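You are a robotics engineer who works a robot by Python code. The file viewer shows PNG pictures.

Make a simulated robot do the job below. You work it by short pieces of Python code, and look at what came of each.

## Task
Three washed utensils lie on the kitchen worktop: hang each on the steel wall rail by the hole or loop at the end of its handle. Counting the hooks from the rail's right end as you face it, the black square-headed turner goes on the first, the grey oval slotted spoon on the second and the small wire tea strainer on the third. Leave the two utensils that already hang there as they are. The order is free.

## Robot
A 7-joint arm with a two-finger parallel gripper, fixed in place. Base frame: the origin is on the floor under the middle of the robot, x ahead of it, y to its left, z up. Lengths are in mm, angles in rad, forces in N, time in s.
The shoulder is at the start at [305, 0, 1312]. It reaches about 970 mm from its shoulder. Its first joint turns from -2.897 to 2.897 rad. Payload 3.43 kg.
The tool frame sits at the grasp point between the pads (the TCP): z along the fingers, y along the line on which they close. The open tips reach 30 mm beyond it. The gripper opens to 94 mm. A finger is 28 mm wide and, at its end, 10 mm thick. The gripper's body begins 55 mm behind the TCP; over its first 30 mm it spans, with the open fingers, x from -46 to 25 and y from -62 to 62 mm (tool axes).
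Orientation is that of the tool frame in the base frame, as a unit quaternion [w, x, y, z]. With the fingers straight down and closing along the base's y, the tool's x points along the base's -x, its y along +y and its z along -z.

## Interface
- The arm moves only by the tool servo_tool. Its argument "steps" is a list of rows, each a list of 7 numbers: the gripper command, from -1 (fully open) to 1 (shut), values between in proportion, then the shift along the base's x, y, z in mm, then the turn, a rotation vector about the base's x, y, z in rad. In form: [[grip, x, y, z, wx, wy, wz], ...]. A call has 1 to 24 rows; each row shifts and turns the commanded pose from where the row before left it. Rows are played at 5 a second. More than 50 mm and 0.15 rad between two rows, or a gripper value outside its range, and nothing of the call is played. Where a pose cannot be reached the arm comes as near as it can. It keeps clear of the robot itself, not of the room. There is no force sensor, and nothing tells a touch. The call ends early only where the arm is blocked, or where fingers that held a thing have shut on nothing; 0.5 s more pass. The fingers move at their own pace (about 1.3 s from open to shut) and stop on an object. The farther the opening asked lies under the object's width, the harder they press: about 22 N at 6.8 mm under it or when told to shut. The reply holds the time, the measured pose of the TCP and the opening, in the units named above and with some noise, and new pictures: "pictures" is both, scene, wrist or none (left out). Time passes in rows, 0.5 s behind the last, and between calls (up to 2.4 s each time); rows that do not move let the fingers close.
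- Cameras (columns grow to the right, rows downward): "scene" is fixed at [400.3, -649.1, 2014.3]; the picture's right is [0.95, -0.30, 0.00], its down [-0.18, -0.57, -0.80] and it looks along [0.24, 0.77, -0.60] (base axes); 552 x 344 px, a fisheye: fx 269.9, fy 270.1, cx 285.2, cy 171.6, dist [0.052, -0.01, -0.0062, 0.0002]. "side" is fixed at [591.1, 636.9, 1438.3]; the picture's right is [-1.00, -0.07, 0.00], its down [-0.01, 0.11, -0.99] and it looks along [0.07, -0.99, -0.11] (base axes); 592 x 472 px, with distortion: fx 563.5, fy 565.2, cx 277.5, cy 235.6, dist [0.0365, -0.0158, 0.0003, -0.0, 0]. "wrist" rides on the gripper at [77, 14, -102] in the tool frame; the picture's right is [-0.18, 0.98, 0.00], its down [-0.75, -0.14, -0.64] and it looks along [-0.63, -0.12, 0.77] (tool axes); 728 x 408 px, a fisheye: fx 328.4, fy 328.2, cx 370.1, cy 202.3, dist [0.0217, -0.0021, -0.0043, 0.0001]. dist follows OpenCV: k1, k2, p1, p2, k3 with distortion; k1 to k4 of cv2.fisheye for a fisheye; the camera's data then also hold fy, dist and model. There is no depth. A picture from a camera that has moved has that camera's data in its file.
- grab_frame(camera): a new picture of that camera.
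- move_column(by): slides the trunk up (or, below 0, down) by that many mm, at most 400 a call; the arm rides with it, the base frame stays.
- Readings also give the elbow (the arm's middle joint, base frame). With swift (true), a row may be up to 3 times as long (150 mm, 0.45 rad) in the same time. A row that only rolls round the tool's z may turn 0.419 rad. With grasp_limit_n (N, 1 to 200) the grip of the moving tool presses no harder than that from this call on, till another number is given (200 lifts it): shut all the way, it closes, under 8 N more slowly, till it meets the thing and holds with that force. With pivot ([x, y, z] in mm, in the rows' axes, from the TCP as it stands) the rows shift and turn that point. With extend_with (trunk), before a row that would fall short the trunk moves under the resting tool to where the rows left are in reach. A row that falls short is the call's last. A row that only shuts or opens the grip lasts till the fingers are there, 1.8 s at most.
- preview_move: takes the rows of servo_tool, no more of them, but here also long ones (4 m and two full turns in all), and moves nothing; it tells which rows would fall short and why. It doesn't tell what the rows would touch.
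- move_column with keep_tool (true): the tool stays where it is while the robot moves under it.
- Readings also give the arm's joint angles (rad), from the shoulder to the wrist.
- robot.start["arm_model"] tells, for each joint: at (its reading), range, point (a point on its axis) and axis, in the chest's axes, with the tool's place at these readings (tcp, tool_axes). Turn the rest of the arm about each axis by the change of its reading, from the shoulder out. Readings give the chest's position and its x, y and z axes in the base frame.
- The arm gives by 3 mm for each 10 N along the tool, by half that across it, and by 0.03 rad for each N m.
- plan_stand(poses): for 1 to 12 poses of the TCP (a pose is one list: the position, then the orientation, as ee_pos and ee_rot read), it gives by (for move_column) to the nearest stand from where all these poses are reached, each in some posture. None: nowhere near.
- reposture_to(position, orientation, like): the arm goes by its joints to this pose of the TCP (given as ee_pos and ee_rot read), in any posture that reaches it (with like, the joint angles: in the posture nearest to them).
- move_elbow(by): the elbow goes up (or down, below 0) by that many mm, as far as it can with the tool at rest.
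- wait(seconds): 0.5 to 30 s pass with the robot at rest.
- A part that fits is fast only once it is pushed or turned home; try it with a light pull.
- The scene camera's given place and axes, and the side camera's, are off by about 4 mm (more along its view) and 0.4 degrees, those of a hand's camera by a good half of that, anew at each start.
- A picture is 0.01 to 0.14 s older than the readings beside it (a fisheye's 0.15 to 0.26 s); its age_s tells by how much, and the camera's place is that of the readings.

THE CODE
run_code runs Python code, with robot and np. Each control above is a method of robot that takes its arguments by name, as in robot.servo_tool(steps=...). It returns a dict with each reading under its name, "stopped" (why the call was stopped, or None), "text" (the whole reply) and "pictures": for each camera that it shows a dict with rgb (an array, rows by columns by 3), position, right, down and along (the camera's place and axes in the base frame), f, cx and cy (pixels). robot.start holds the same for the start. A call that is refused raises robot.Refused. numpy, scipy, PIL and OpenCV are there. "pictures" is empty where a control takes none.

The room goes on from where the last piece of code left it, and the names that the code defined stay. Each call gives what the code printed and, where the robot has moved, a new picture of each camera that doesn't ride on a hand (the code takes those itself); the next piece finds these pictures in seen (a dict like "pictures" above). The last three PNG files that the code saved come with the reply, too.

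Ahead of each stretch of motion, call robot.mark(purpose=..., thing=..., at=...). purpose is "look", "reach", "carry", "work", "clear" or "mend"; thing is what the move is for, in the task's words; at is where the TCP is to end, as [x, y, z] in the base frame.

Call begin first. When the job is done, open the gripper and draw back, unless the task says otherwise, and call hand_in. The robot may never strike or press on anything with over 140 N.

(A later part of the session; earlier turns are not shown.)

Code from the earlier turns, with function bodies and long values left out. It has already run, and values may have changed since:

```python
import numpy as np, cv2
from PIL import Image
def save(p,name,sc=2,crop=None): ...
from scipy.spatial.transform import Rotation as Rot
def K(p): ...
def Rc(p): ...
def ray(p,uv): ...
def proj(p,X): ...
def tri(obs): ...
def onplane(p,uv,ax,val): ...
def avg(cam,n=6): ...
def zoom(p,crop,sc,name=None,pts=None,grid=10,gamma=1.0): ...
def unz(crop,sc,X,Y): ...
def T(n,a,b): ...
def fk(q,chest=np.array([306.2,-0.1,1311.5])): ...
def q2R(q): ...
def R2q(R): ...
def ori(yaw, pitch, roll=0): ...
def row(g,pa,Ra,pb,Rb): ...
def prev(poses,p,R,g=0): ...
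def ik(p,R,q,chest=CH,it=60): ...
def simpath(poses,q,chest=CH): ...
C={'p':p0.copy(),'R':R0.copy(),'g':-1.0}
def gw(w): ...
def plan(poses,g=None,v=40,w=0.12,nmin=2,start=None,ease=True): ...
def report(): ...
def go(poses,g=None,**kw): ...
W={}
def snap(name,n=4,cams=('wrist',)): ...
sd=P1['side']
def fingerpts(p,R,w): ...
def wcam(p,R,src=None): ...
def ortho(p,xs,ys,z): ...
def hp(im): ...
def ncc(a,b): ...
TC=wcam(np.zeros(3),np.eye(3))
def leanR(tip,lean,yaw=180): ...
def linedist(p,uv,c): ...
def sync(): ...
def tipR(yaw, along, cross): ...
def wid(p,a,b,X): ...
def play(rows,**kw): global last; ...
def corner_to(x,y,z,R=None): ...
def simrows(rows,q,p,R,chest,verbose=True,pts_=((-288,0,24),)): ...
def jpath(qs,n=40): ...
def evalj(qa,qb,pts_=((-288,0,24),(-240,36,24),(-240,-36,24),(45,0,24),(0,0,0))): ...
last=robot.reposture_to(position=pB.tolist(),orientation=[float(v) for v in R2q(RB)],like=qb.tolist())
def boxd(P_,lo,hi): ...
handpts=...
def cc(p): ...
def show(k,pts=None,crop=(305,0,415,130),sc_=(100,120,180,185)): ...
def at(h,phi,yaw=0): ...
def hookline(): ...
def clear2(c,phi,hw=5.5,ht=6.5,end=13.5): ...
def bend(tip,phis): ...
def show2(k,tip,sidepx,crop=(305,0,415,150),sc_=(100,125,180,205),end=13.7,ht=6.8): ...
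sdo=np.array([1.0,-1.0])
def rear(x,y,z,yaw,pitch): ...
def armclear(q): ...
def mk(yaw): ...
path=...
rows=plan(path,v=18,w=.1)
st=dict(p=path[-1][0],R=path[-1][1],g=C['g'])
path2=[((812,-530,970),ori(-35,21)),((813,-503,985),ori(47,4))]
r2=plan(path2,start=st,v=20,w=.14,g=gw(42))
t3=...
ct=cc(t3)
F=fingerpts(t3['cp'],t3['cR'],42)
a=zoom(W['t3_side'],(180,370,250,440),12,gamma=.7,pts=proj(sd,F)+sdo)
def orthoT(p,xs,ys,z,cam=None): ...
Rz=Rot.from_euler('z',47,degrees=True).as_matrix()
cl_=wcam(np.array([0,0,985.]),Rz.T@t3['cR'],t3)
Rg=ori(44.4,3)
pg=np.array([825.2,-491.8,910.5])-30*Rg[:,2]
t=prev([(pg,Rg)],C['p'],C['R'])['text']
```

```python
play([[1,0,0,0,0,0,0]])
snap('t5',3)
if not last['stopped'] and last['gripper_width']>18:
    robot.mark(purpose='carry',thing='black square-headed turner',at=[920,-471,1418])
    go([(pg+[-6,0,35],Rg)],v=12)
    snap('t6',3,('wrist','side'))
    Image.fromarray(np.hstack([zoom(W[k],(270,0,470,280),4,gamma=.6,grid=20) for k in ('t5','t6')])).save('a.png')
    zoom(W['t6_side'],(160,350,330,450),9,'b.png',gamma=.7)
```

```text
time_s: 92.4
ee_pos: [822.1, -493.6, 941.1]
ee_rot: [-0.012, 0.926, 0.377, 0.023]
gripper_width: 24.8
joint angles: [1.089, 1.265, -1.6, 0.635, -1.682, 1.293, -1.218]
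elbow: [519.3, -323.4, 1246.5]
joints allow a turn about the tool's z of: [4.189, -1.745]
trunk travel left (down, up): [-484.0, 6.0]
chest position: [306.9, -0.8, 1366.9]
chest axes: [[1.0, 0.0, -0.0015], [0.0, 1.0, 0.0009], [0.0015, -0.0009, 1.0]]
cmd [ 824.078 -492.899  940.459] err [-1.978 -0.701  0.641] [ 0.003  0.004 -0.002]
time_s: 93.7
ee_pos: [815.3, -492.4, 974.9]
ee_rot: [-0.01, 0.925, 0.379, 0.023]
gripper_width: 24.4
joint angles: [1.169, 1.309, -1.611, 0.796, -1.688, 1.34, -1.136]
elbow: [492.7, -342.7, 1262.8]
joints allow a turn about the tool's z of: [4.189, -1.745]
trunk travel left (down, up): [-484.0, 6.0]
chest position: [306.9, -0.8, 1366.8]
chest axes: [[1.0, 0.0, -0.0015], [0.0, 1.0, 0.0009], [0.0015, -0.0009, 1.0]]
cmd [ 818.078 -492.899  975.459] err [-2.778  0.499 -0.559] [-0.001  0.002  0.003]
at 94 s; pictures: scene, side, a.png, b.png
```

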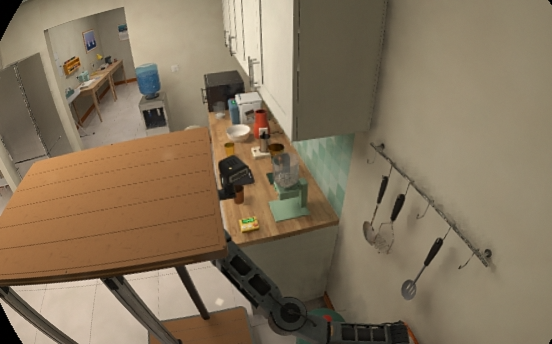

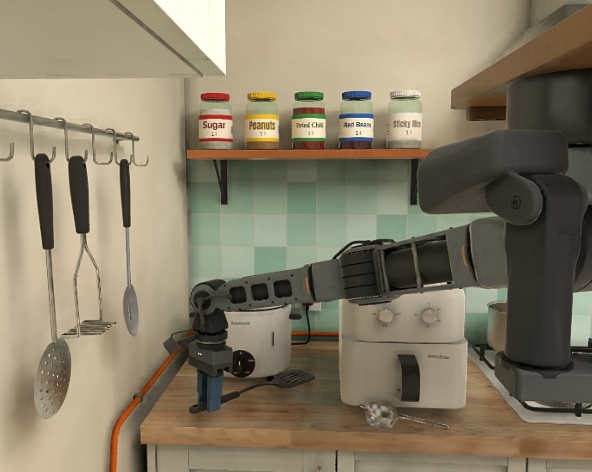

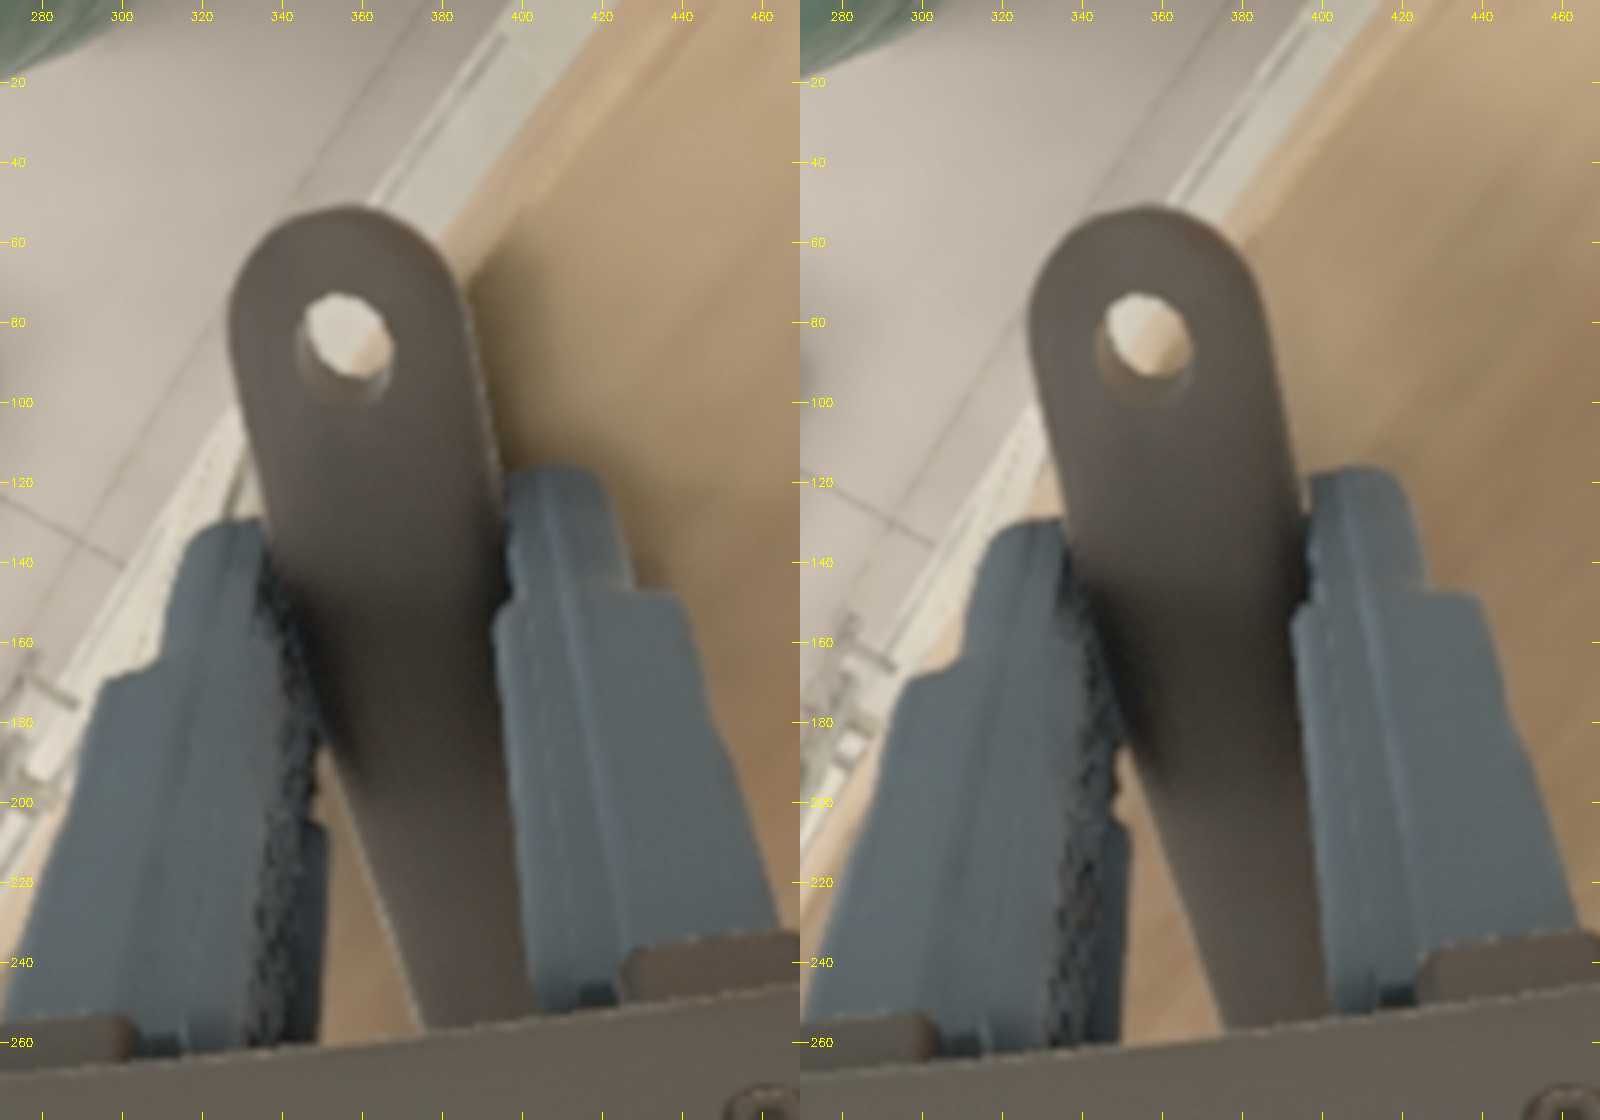

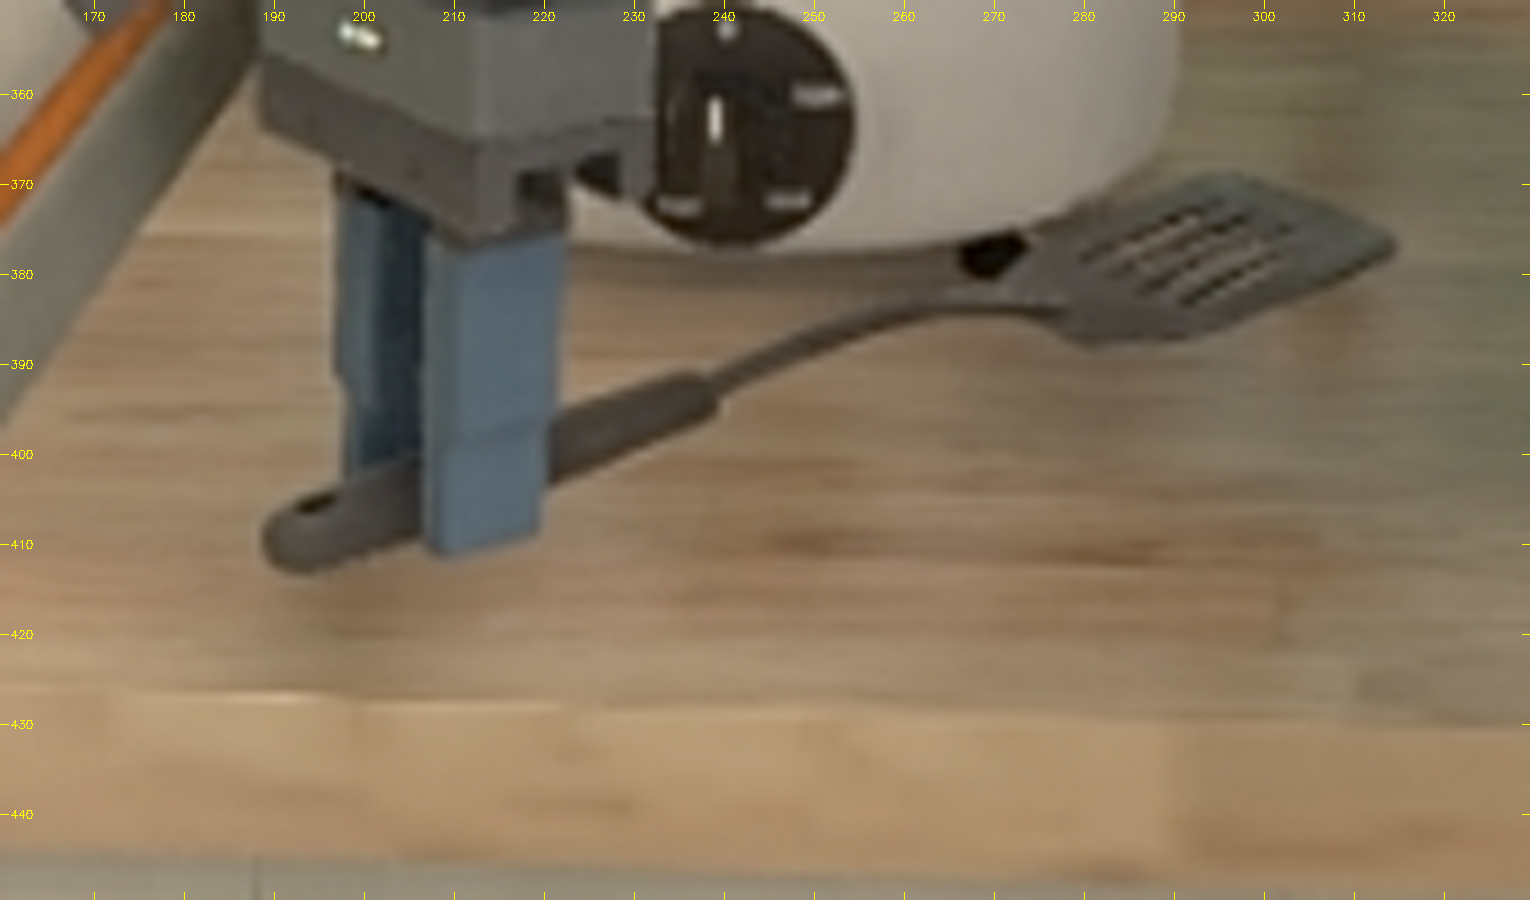

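```python
zoom(W['t6'],(332,62,382,112),18,'c.png',gamma=.6,grid=5)
ht=onplane(TC,(355.7,87),2,17.5);RU=Rot.from_euler('y',-5,degrees=True).as_matrix();holeT=ht+RU@[0,0,6.8];print(holeT)
tip1=np.array([928.6,-471,1471.5])
for ph,yw in [(15,0),(18,0),(15,-10),(15,-15),(12,-20),(25,0),(20,-7)]:
    p,R=at(tip1+[0,0,11],ph,yw);print(ph,yw,np.linalg.norm(p-208*R[:,2]-[304.5,0,1368]))
path=[((812,-492,1120),ori(42,4)),((795,-490,1300),ori(33,8)),((795,-468,1460),ori(-2,20)),at(tip1+[-25,7,17],16,-15)]
rows=plan(path,v=45,w=.1);print(len(rows))
p,R=C['p'].copy(),C['R'].copy();up=np.array([(-295,38,10),(-295,-38,10),(-200,38,15),(-200,-38,15)],float)
for r_ in rows:
    p=p+r_[1:4];R=Rot.from_rotvec(r_[4:]).as_matrix()@R;U=p+up@R.T;Hp=p+handpts@R.T
    print(p.round(),'fry',boxd(U,(265,-900,900),(531,-548,1250)).min().round(),'cook',boxd(U,(635,-960,900),(920,-722,1130)).min().round(),'spoon',boxd(Hp,(925,-410,1120),(960,-335,1470)).min().round(),'hook',boxd(Hp,(925,-476,1448),(972,-466,1474)).min().round(),'rail',boxd(Hp,(955,-520,1450),(972,0,1520)).min().round())
print(prev(path+[at(tip1+[0,0,10],15,-15),at(tip1+[1,0,-8],15,-12),at(tip1+[2.5,0,-12.5],30,0),at(tip1+[15,0,-21],89,0)],C['p'],C['R'],g=1)['text'])
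```

```text
[34.757  0.002 24.274]
15 0 766.1222266092888
18 0 756.4686850472358
15 -10 755.468029227606
15 -15 751.2523346268697
12 -20 759.553837963067
25 0 734.2759351259054
20 -7 740.8967978092797
17
[ 818. -493.  998.] fry 49.0 cook 2.0 spoon 44.0 hook 309.0 rail 316.0
[ 816. -493. 1043.] fry 45.0 cook 7.0 spoon 45.0 hook 264.0 rail 273.0
[ 814. -492. 1088.] fry 41.0 cook 12.0 spoon 47.0 hook 220.0 rail 230.0
[ 811. -492. 1133.] fry 35.0 cook 20.0 spoon 50.0 hook 177.0 rail 189.0
[ 806. -492. 1180.] fry 24.0 cook 38.0 spoon 55.0 hook 132.0 rail 149.0
[ 801. -491. 1228.] fry 13.0 cook 76.0 spoon 61.0 hook 94.0 rail 116.0
[ 796. -491. 1272.] fry 4.0 cook 116.0 spoon 67.0 hook 69.0 rail 92.0
[ 795. -490. 1308.] fry 5.0 cook 149.0 spoon 70.0 hook 48.0 rail 77.0
[ 795. -488. 1338.] fry 25.0 cook 182.0 spoon 73.0 hook 48.0 rail 78.0
[ 795. -485. 1366.] fry 43.0 cook 213.0 spoon 81.0 hook 56.0 rail 81.0
[ 795. -482. 1391.] fry 60.0 cook 243.0 spoon 96.0 hook 74.0 rail 85.0
[ 795. -478. 1414.] fry 74.0 cook 272.0 spoon 100.0 hook 92.0 rail 95.0
[ 795. -474. 1435.] fry 87.0 cook 301.0 spoon 100.0 hook 83.0 rail 109.0
[ 795. -469. 1456.] fry 107.0 cook 328.0 spoon 100.0 hook 80.0 rail 110.0
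[ 807. -464. 1474.] fry 137.0 cook 355.0 spoon 90.0 hook 68.0 rail 98.0
[ 844. -457. 1491.] fry 173.0 cook 383.0 spoon 67.0 hook 33.0 rail 62.0
[ 864. -453. 1499.] fry 195.0 cook 397.0 spoon 62.0 hook 22.0 rail 42.0
every row is in reach
at 94 s; pictures: scene, side, c.png
```

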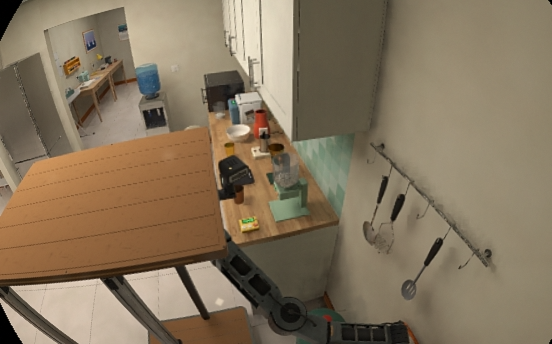

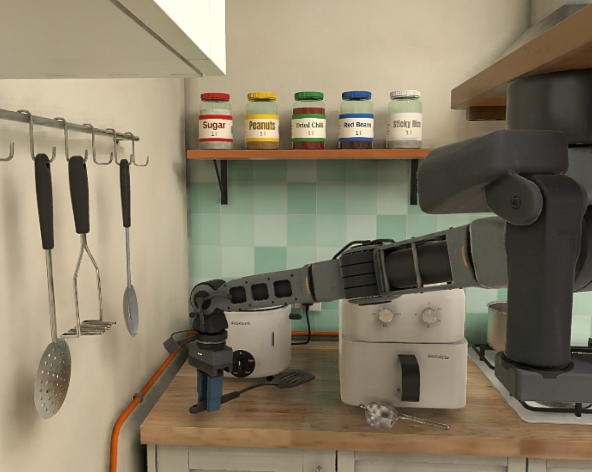

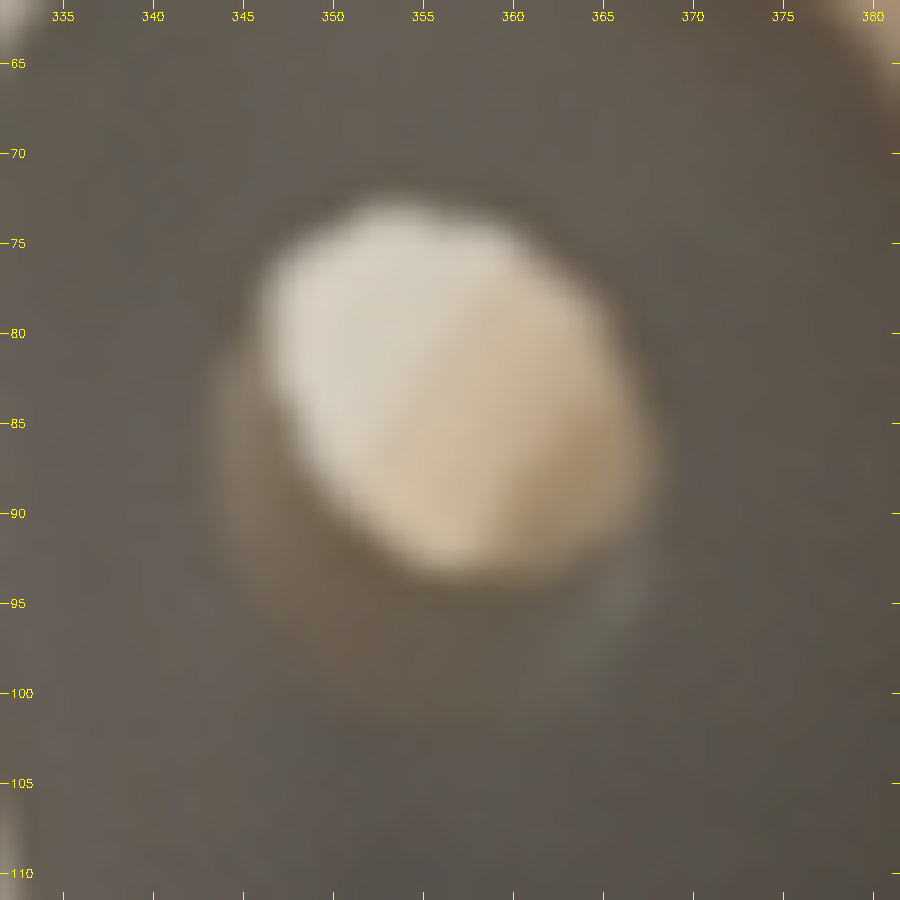

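```python
path=[((815,-488,1120),ori(43,3)),((806,-486,1320),ori(41,4)),((800,-468,1470),ori(0,18)),at(tip1+[-24,4,16],16,-10)]
rows=plan(path,v=45,w=.11)
p,R=C['p'].copy(),C['R'].copy();m=[]
for r_ in rows:
    p=p+r_[1:4];R=Rot.from_rotvec(r_[4:]).as_matrix()@R;U=p+up@R.T;Hp=p+handpts@R.T
    m.append((boxd(U,(265,-900,900),(531,-548,1250)).min(),np.linalg.norm(U[:,:2]-[776,-839],axis=1).min()-120,boxd(Hp,(925,-410,1120),(960,-335,1470)).min(),boxd(Hp,(925,-476,1448),(972,-466,1474)).min()))
m=np.min(m,0);t=robot.preview_move(steps=rows)['text'];print(len(rows),m,t)
if m.min()>15 and t.startswith('every'):
    play(rows)
    snap('t7',6,('wrist','side'));show2('t7',tip1,(147.6,155.6),sc_=(120,120,200,190))
```

```text
18 [33.018 63.037 40.628 20.65 ] every row is in reach
time_s: 97.7
ee_pos: [861.5, -460.3, 1499.2]
ee_rot: [0.015, 0.98, -0.084, 0.181]
gripper_width: 24.4
joint angles: [1.141, 1.962, -1.306, 0.778, -1.422, 1.663, -0.103]
elbow: [491.4, -320.1, 1528.9]
joints allow a turn about the tool's z of: [3.142, -2.793]
trunk travel left (down, up): [-484.0, 6.0]
chest position: [306.7, -0.9, 1366.7]
chest axes: [[1.0, -0.0002, -0.0015], [0.0002, 1.0, 0.0009], [0.0015, -0.0009, 1.0]]
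cmd [ 864.078 -459.853 1497.706] err [-2.578 -0.447  1.494] [0.001 0.001 0.004]
at 98 s; pictures: scene, side, a.png
```

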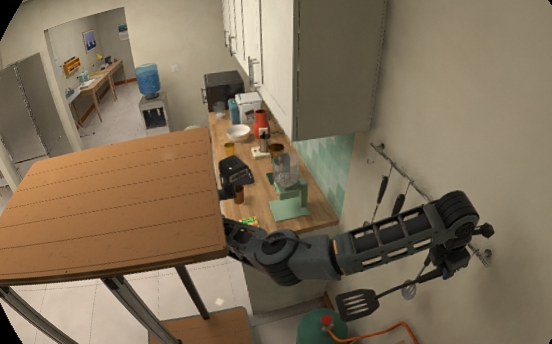

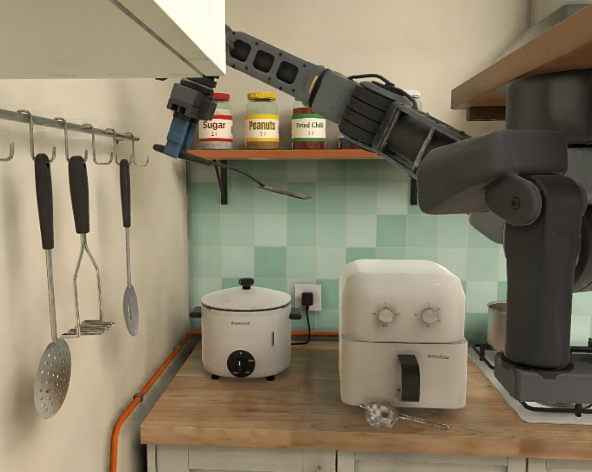

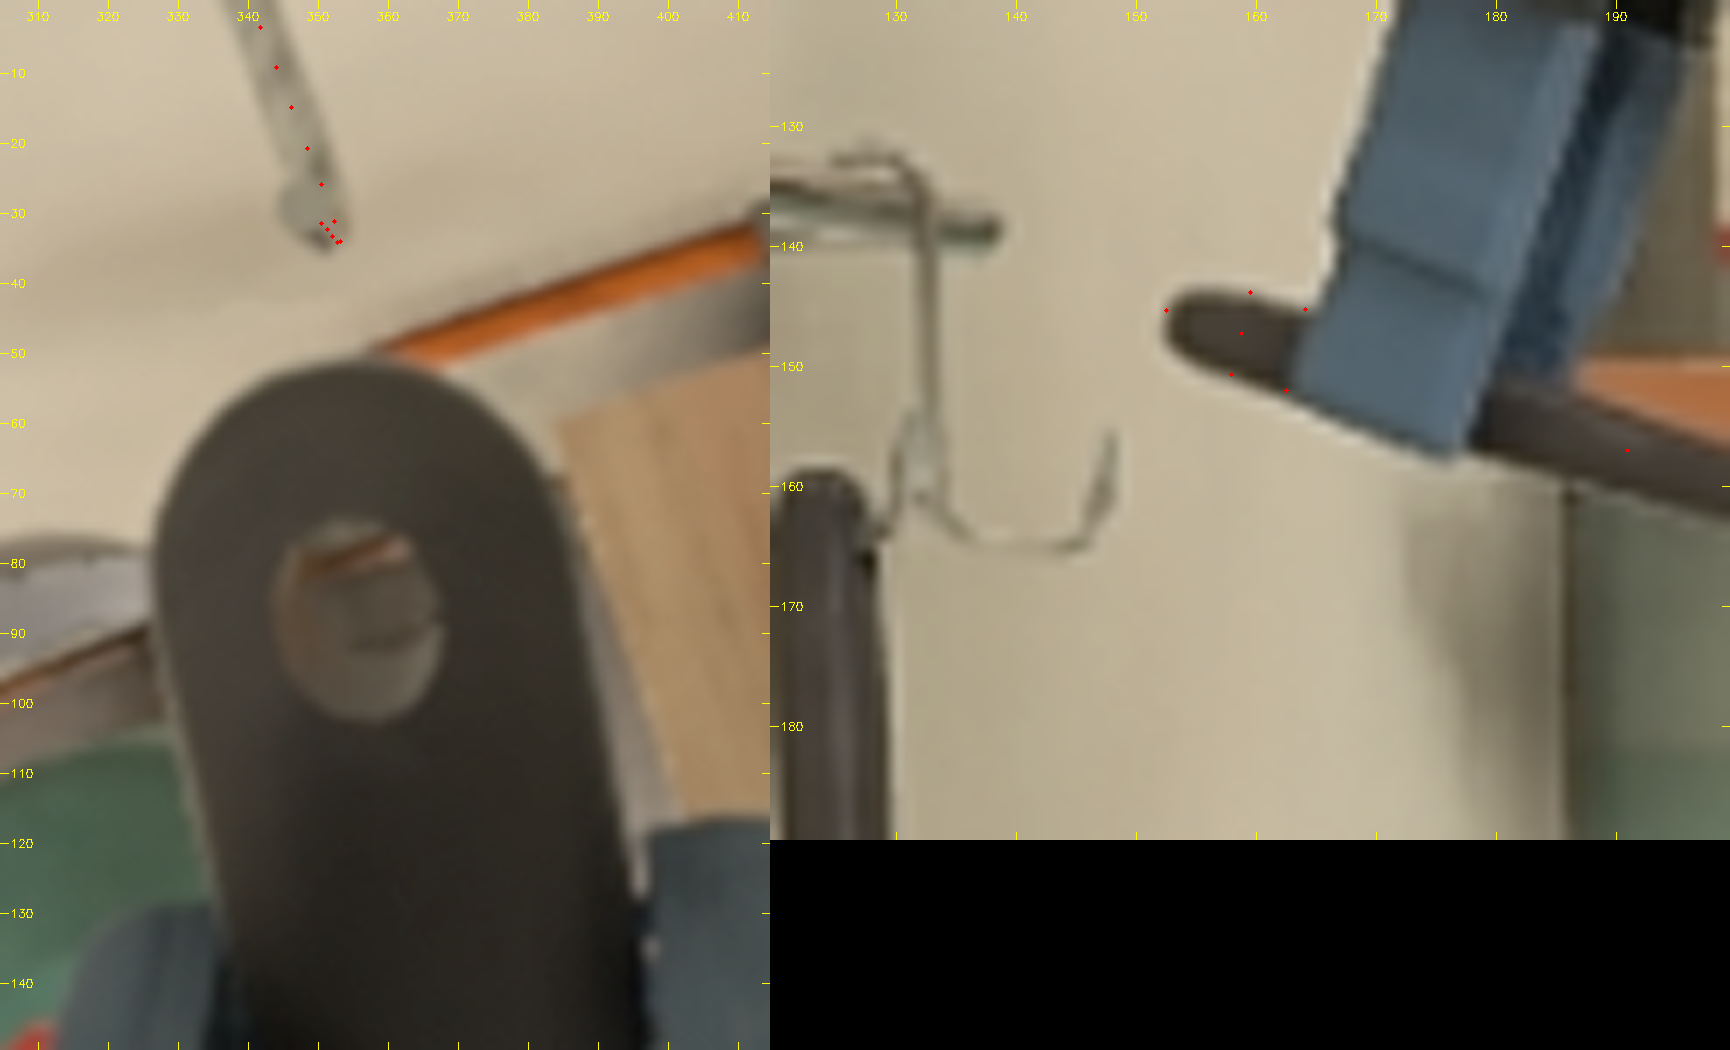

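```python
m1=onplane(cc(W['t7']),(348.4,29.5),2,1471.8);print(m1)
tip1=np.array([928.8,m1[1],1471.8])
go([at(tip1+[-7,1,14],15,-10),at(tip1+[0,0,9.5],15,-10)],v=10,w=.05)
snap('t8',6,('wrist','side'));show2('t8',tip1,(147.6,155.6),sc_=(120,120,200,190))
```

```text
[ 929.682 -470.496 1471.8  ]
time_s: 99.2
ee_pos: [886.4, -462.1, 1493.5]
ee_rot: [0.015, 0.981, -0.087, 0.172]
gripper_width: 24.4
joint angles: [1.012, 1.967, -1.351, 0.572, -1.456, 1.676, -0.19]
elbow: [530.7, -291.1, 1532.9]
joints allow a turn about the tool's z of: [3.142, -2.793]
trunk travel left (down, up): [-484.0, 6.0]
chest position: [307.0, -0.7, 1366.7]
chest axes: [[1.0, 0.0001, -0.0016], [-0.0001, 1.0, 0.0008], [0.0016, -0.0008, 1.0]]
cmd [ 888.459 -463.382 1492.223] err [-2.059  1.282  1.277] [ 0.001  0.002 -0.002]
at 99 s; pictures: scene, side, a.png
```

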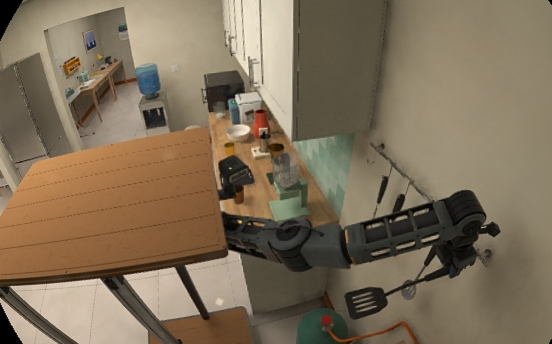

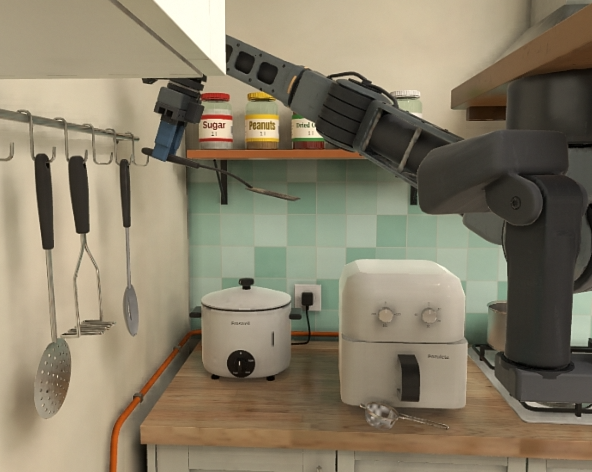

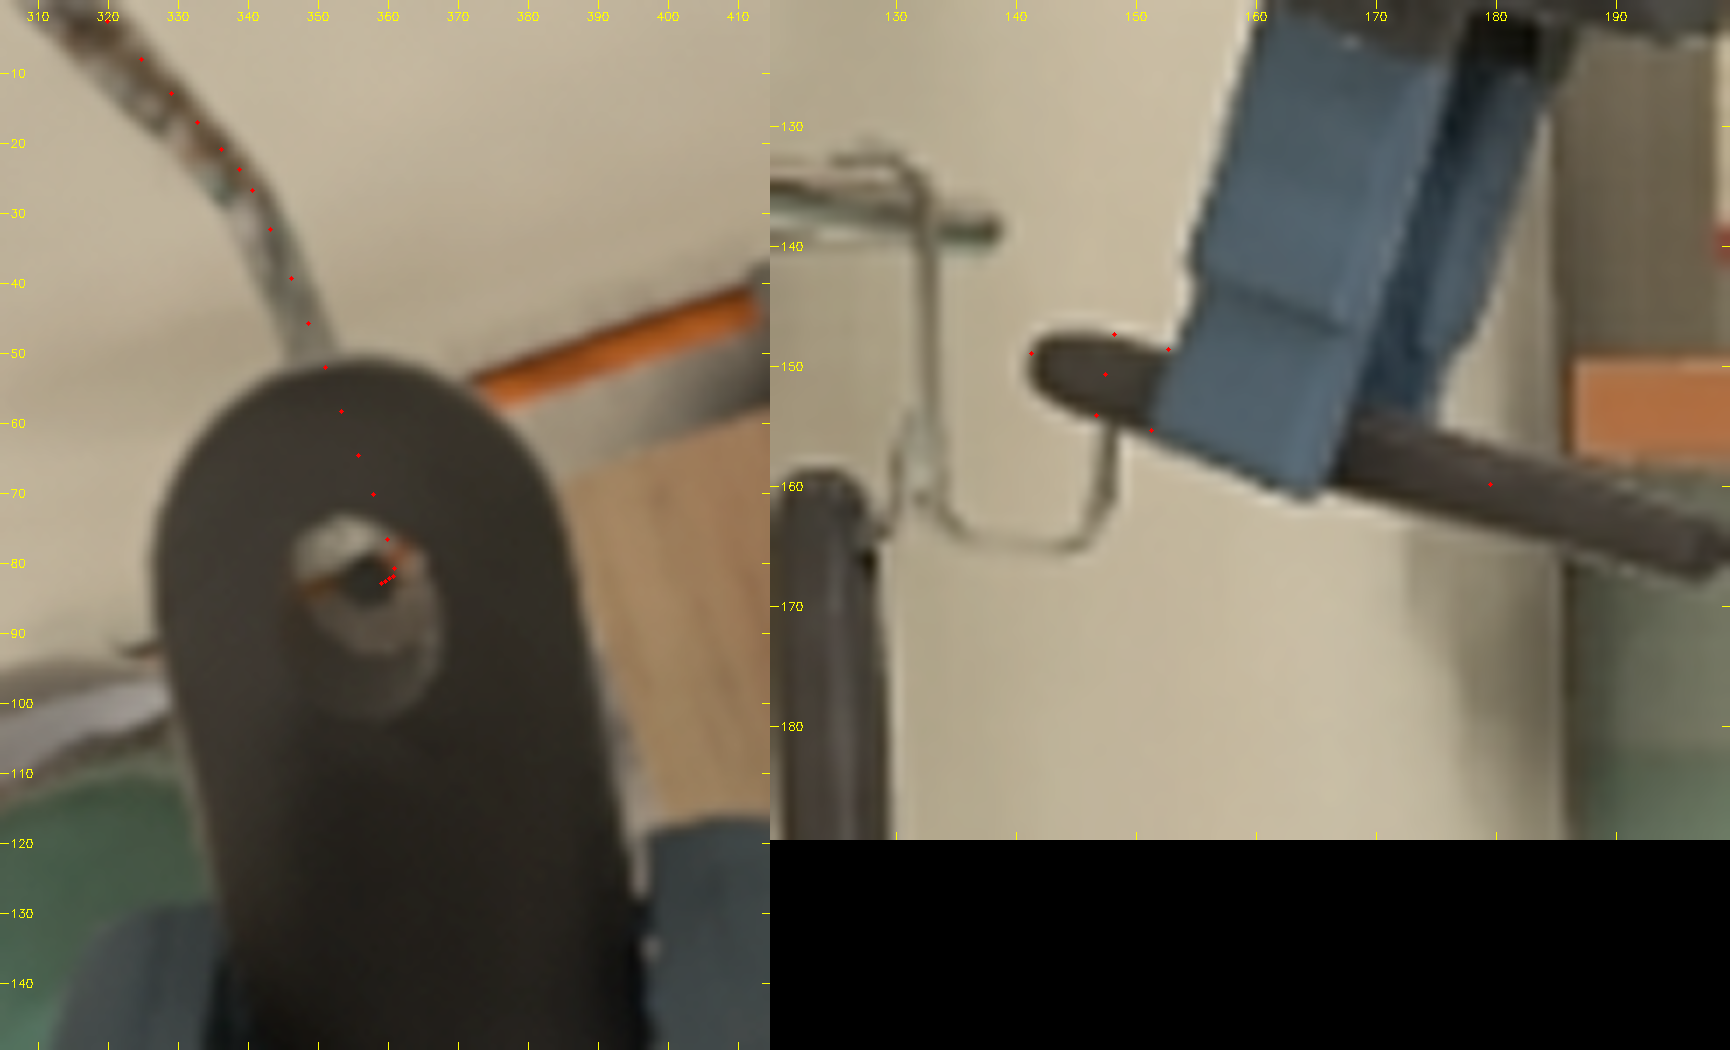

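```python
tip1=onplane(cc(W['t8']),(357.3,82.3),2,1471.7);print(tip1)
go([at(tip1+[0,0,5],15,-10),at(tip1+[.7,0,-8],15,-6),at(tip1+[1.5,0,-10.5],20,-3)]+bend(tip1,[25,30,35]),v=5,w=.07)
snap('t9',6,('wrist','side'));show2('t9',tip1,(147.6,155.6),sc_=(120,125,200,205))
```

```text
[ 929.297 -469.907 1471.7  ]
time_s: 101.5
ee_pos: [888.3, -468.7, 1454.9]
ee_rot: [0.002, 0.941, 0.0, 0.34]
gripper_width: 24.4
joint angles: [1.306, 1.782, -1.199, 1.073, -1.431, 1.311, -0.178]
elbow: [441.3, -366.6, 1466.8]
joints allow a turn about the tool's z of: [3.142, -2.793]
trunk travel left (down, up): [-484.0, 6.0]
chest position: [306.8, -0.9, 1366.7]
chest axes: [[1.0, 0.0001, -0.0014], [-0.0001, 1.0, 0.001], [0.0014, -0.001, 1.0]]
cmd [ 890.119 -469.906 1454.654] err [-1.819  1.206  0.246] [-0.004  0.005 -0.001]
at 102 s; pictures: scene, side, a.png
```

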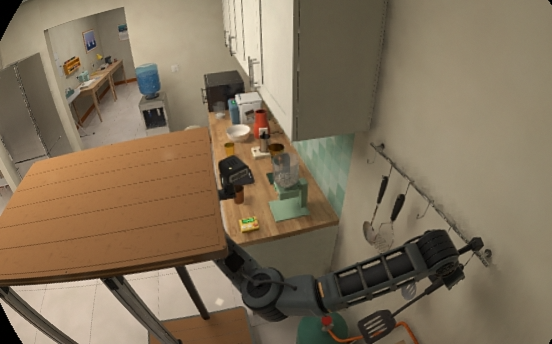

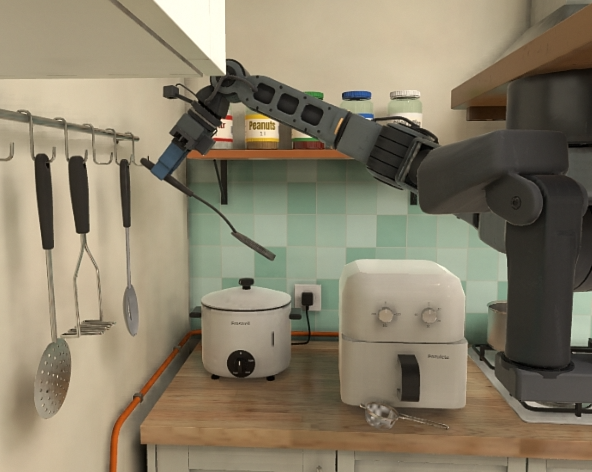

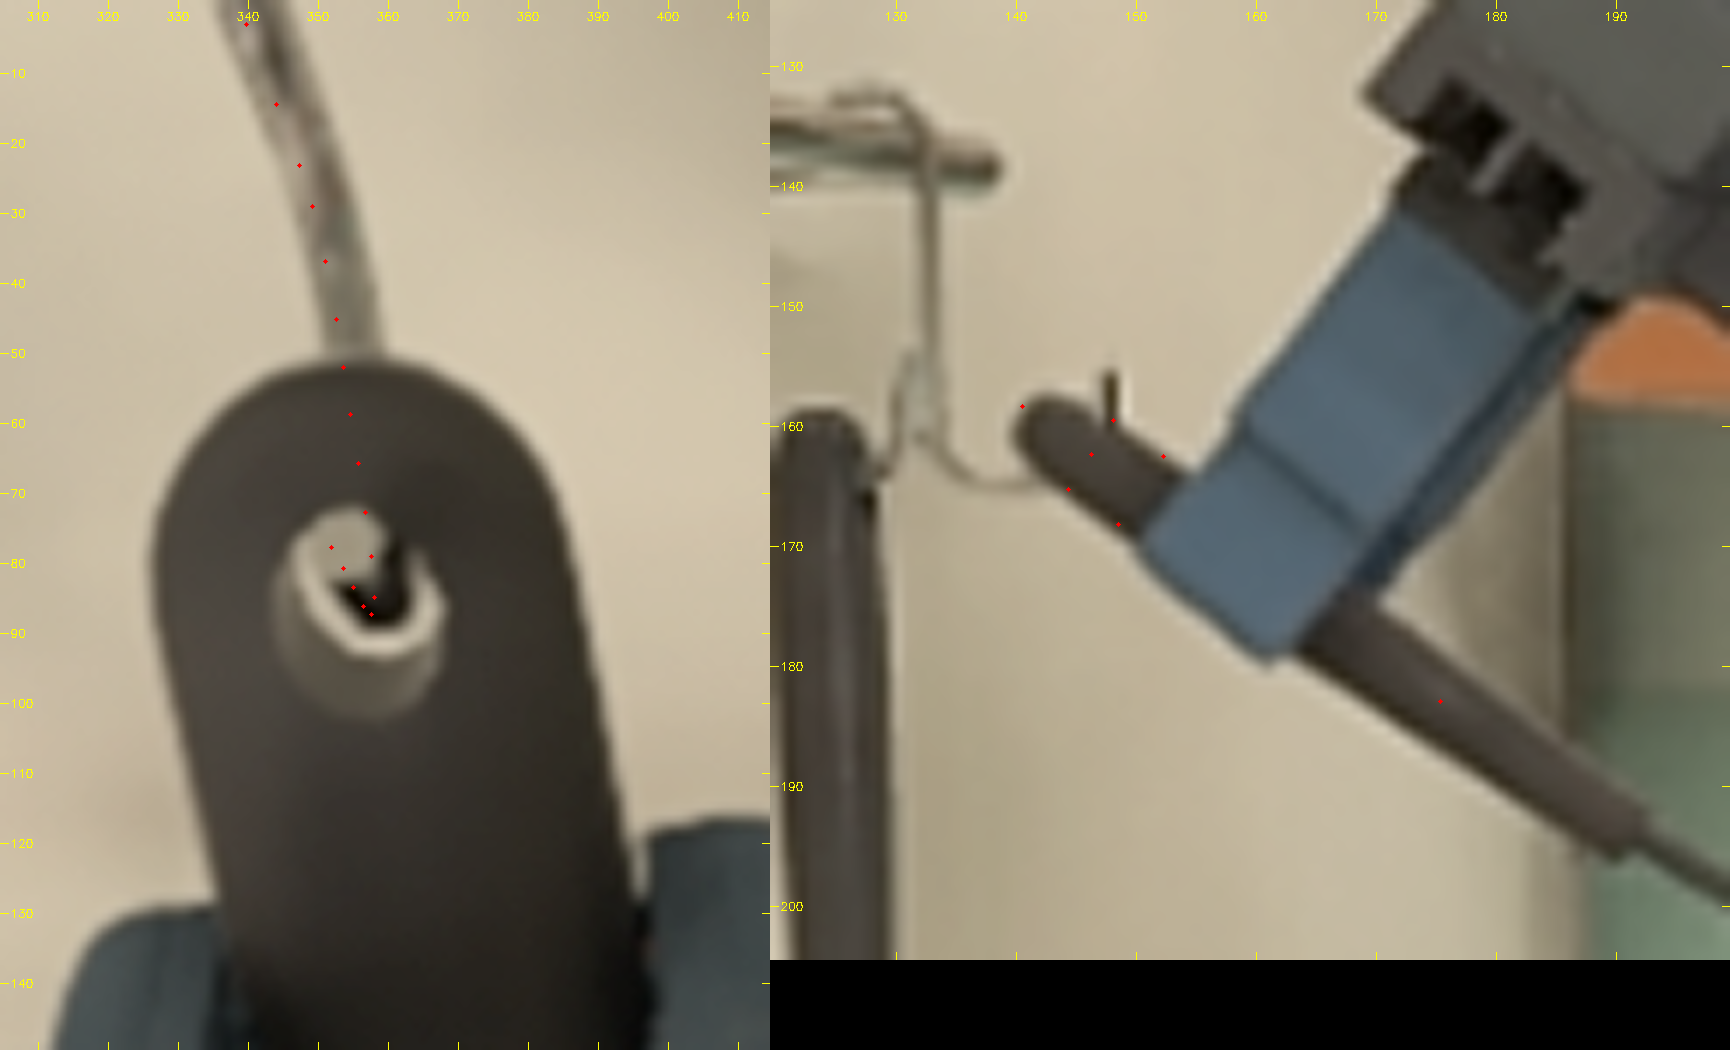

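```python
tip1=tip1+[0,-.7,.2]
path=bend(tip1,range(40,86,5))+[at(tip1+[15,0,-21.3],88)]
t=prev(path,C['p'],C['R'],g=1)['text'];print(t)
if t.startswith('every'):
    go(path,v=20,w=.08)
    snap('t10',6,('wrist','side'));show2('t10',tip1,(147.6,155.6),sc_=(115,125,195,205))
    zoom(W['t10_side'],(335,330,475,445),10,'b.png',gamma=.8)
```

```text
every row is in reach
time_s: 104.6
ee_pos: [918.6, -470.4, 1414.9]
ee_rot: [0.0, 0.691, -0.001, 0.723]
gripper_width: 24.4
joint angles: [1.41, 1.243, -1.004, 1.44, -1.609, 0.468, -0.363]
elbow: [400.0, -379.1, 1257.2]
joints allow a turn about the tool's z of: [3.316, -2.618]
trunk travel left (down, up): [-484.0, 6.0]
chest position: [306.7, -0.9, 1366.4]
chest axes: [[1.0, 0.0, -0.0014], [0.0, 1.0, 0.0009], [0.0014, -0.0009, 1.0]]
cmd [ 921.876 -470.606 1414.62 ] err [-3.276  0.206  0.28 ] [ 0.001  0.007 -0.001]
at 105 s; pictures: scene, side, a.png, b.png
```

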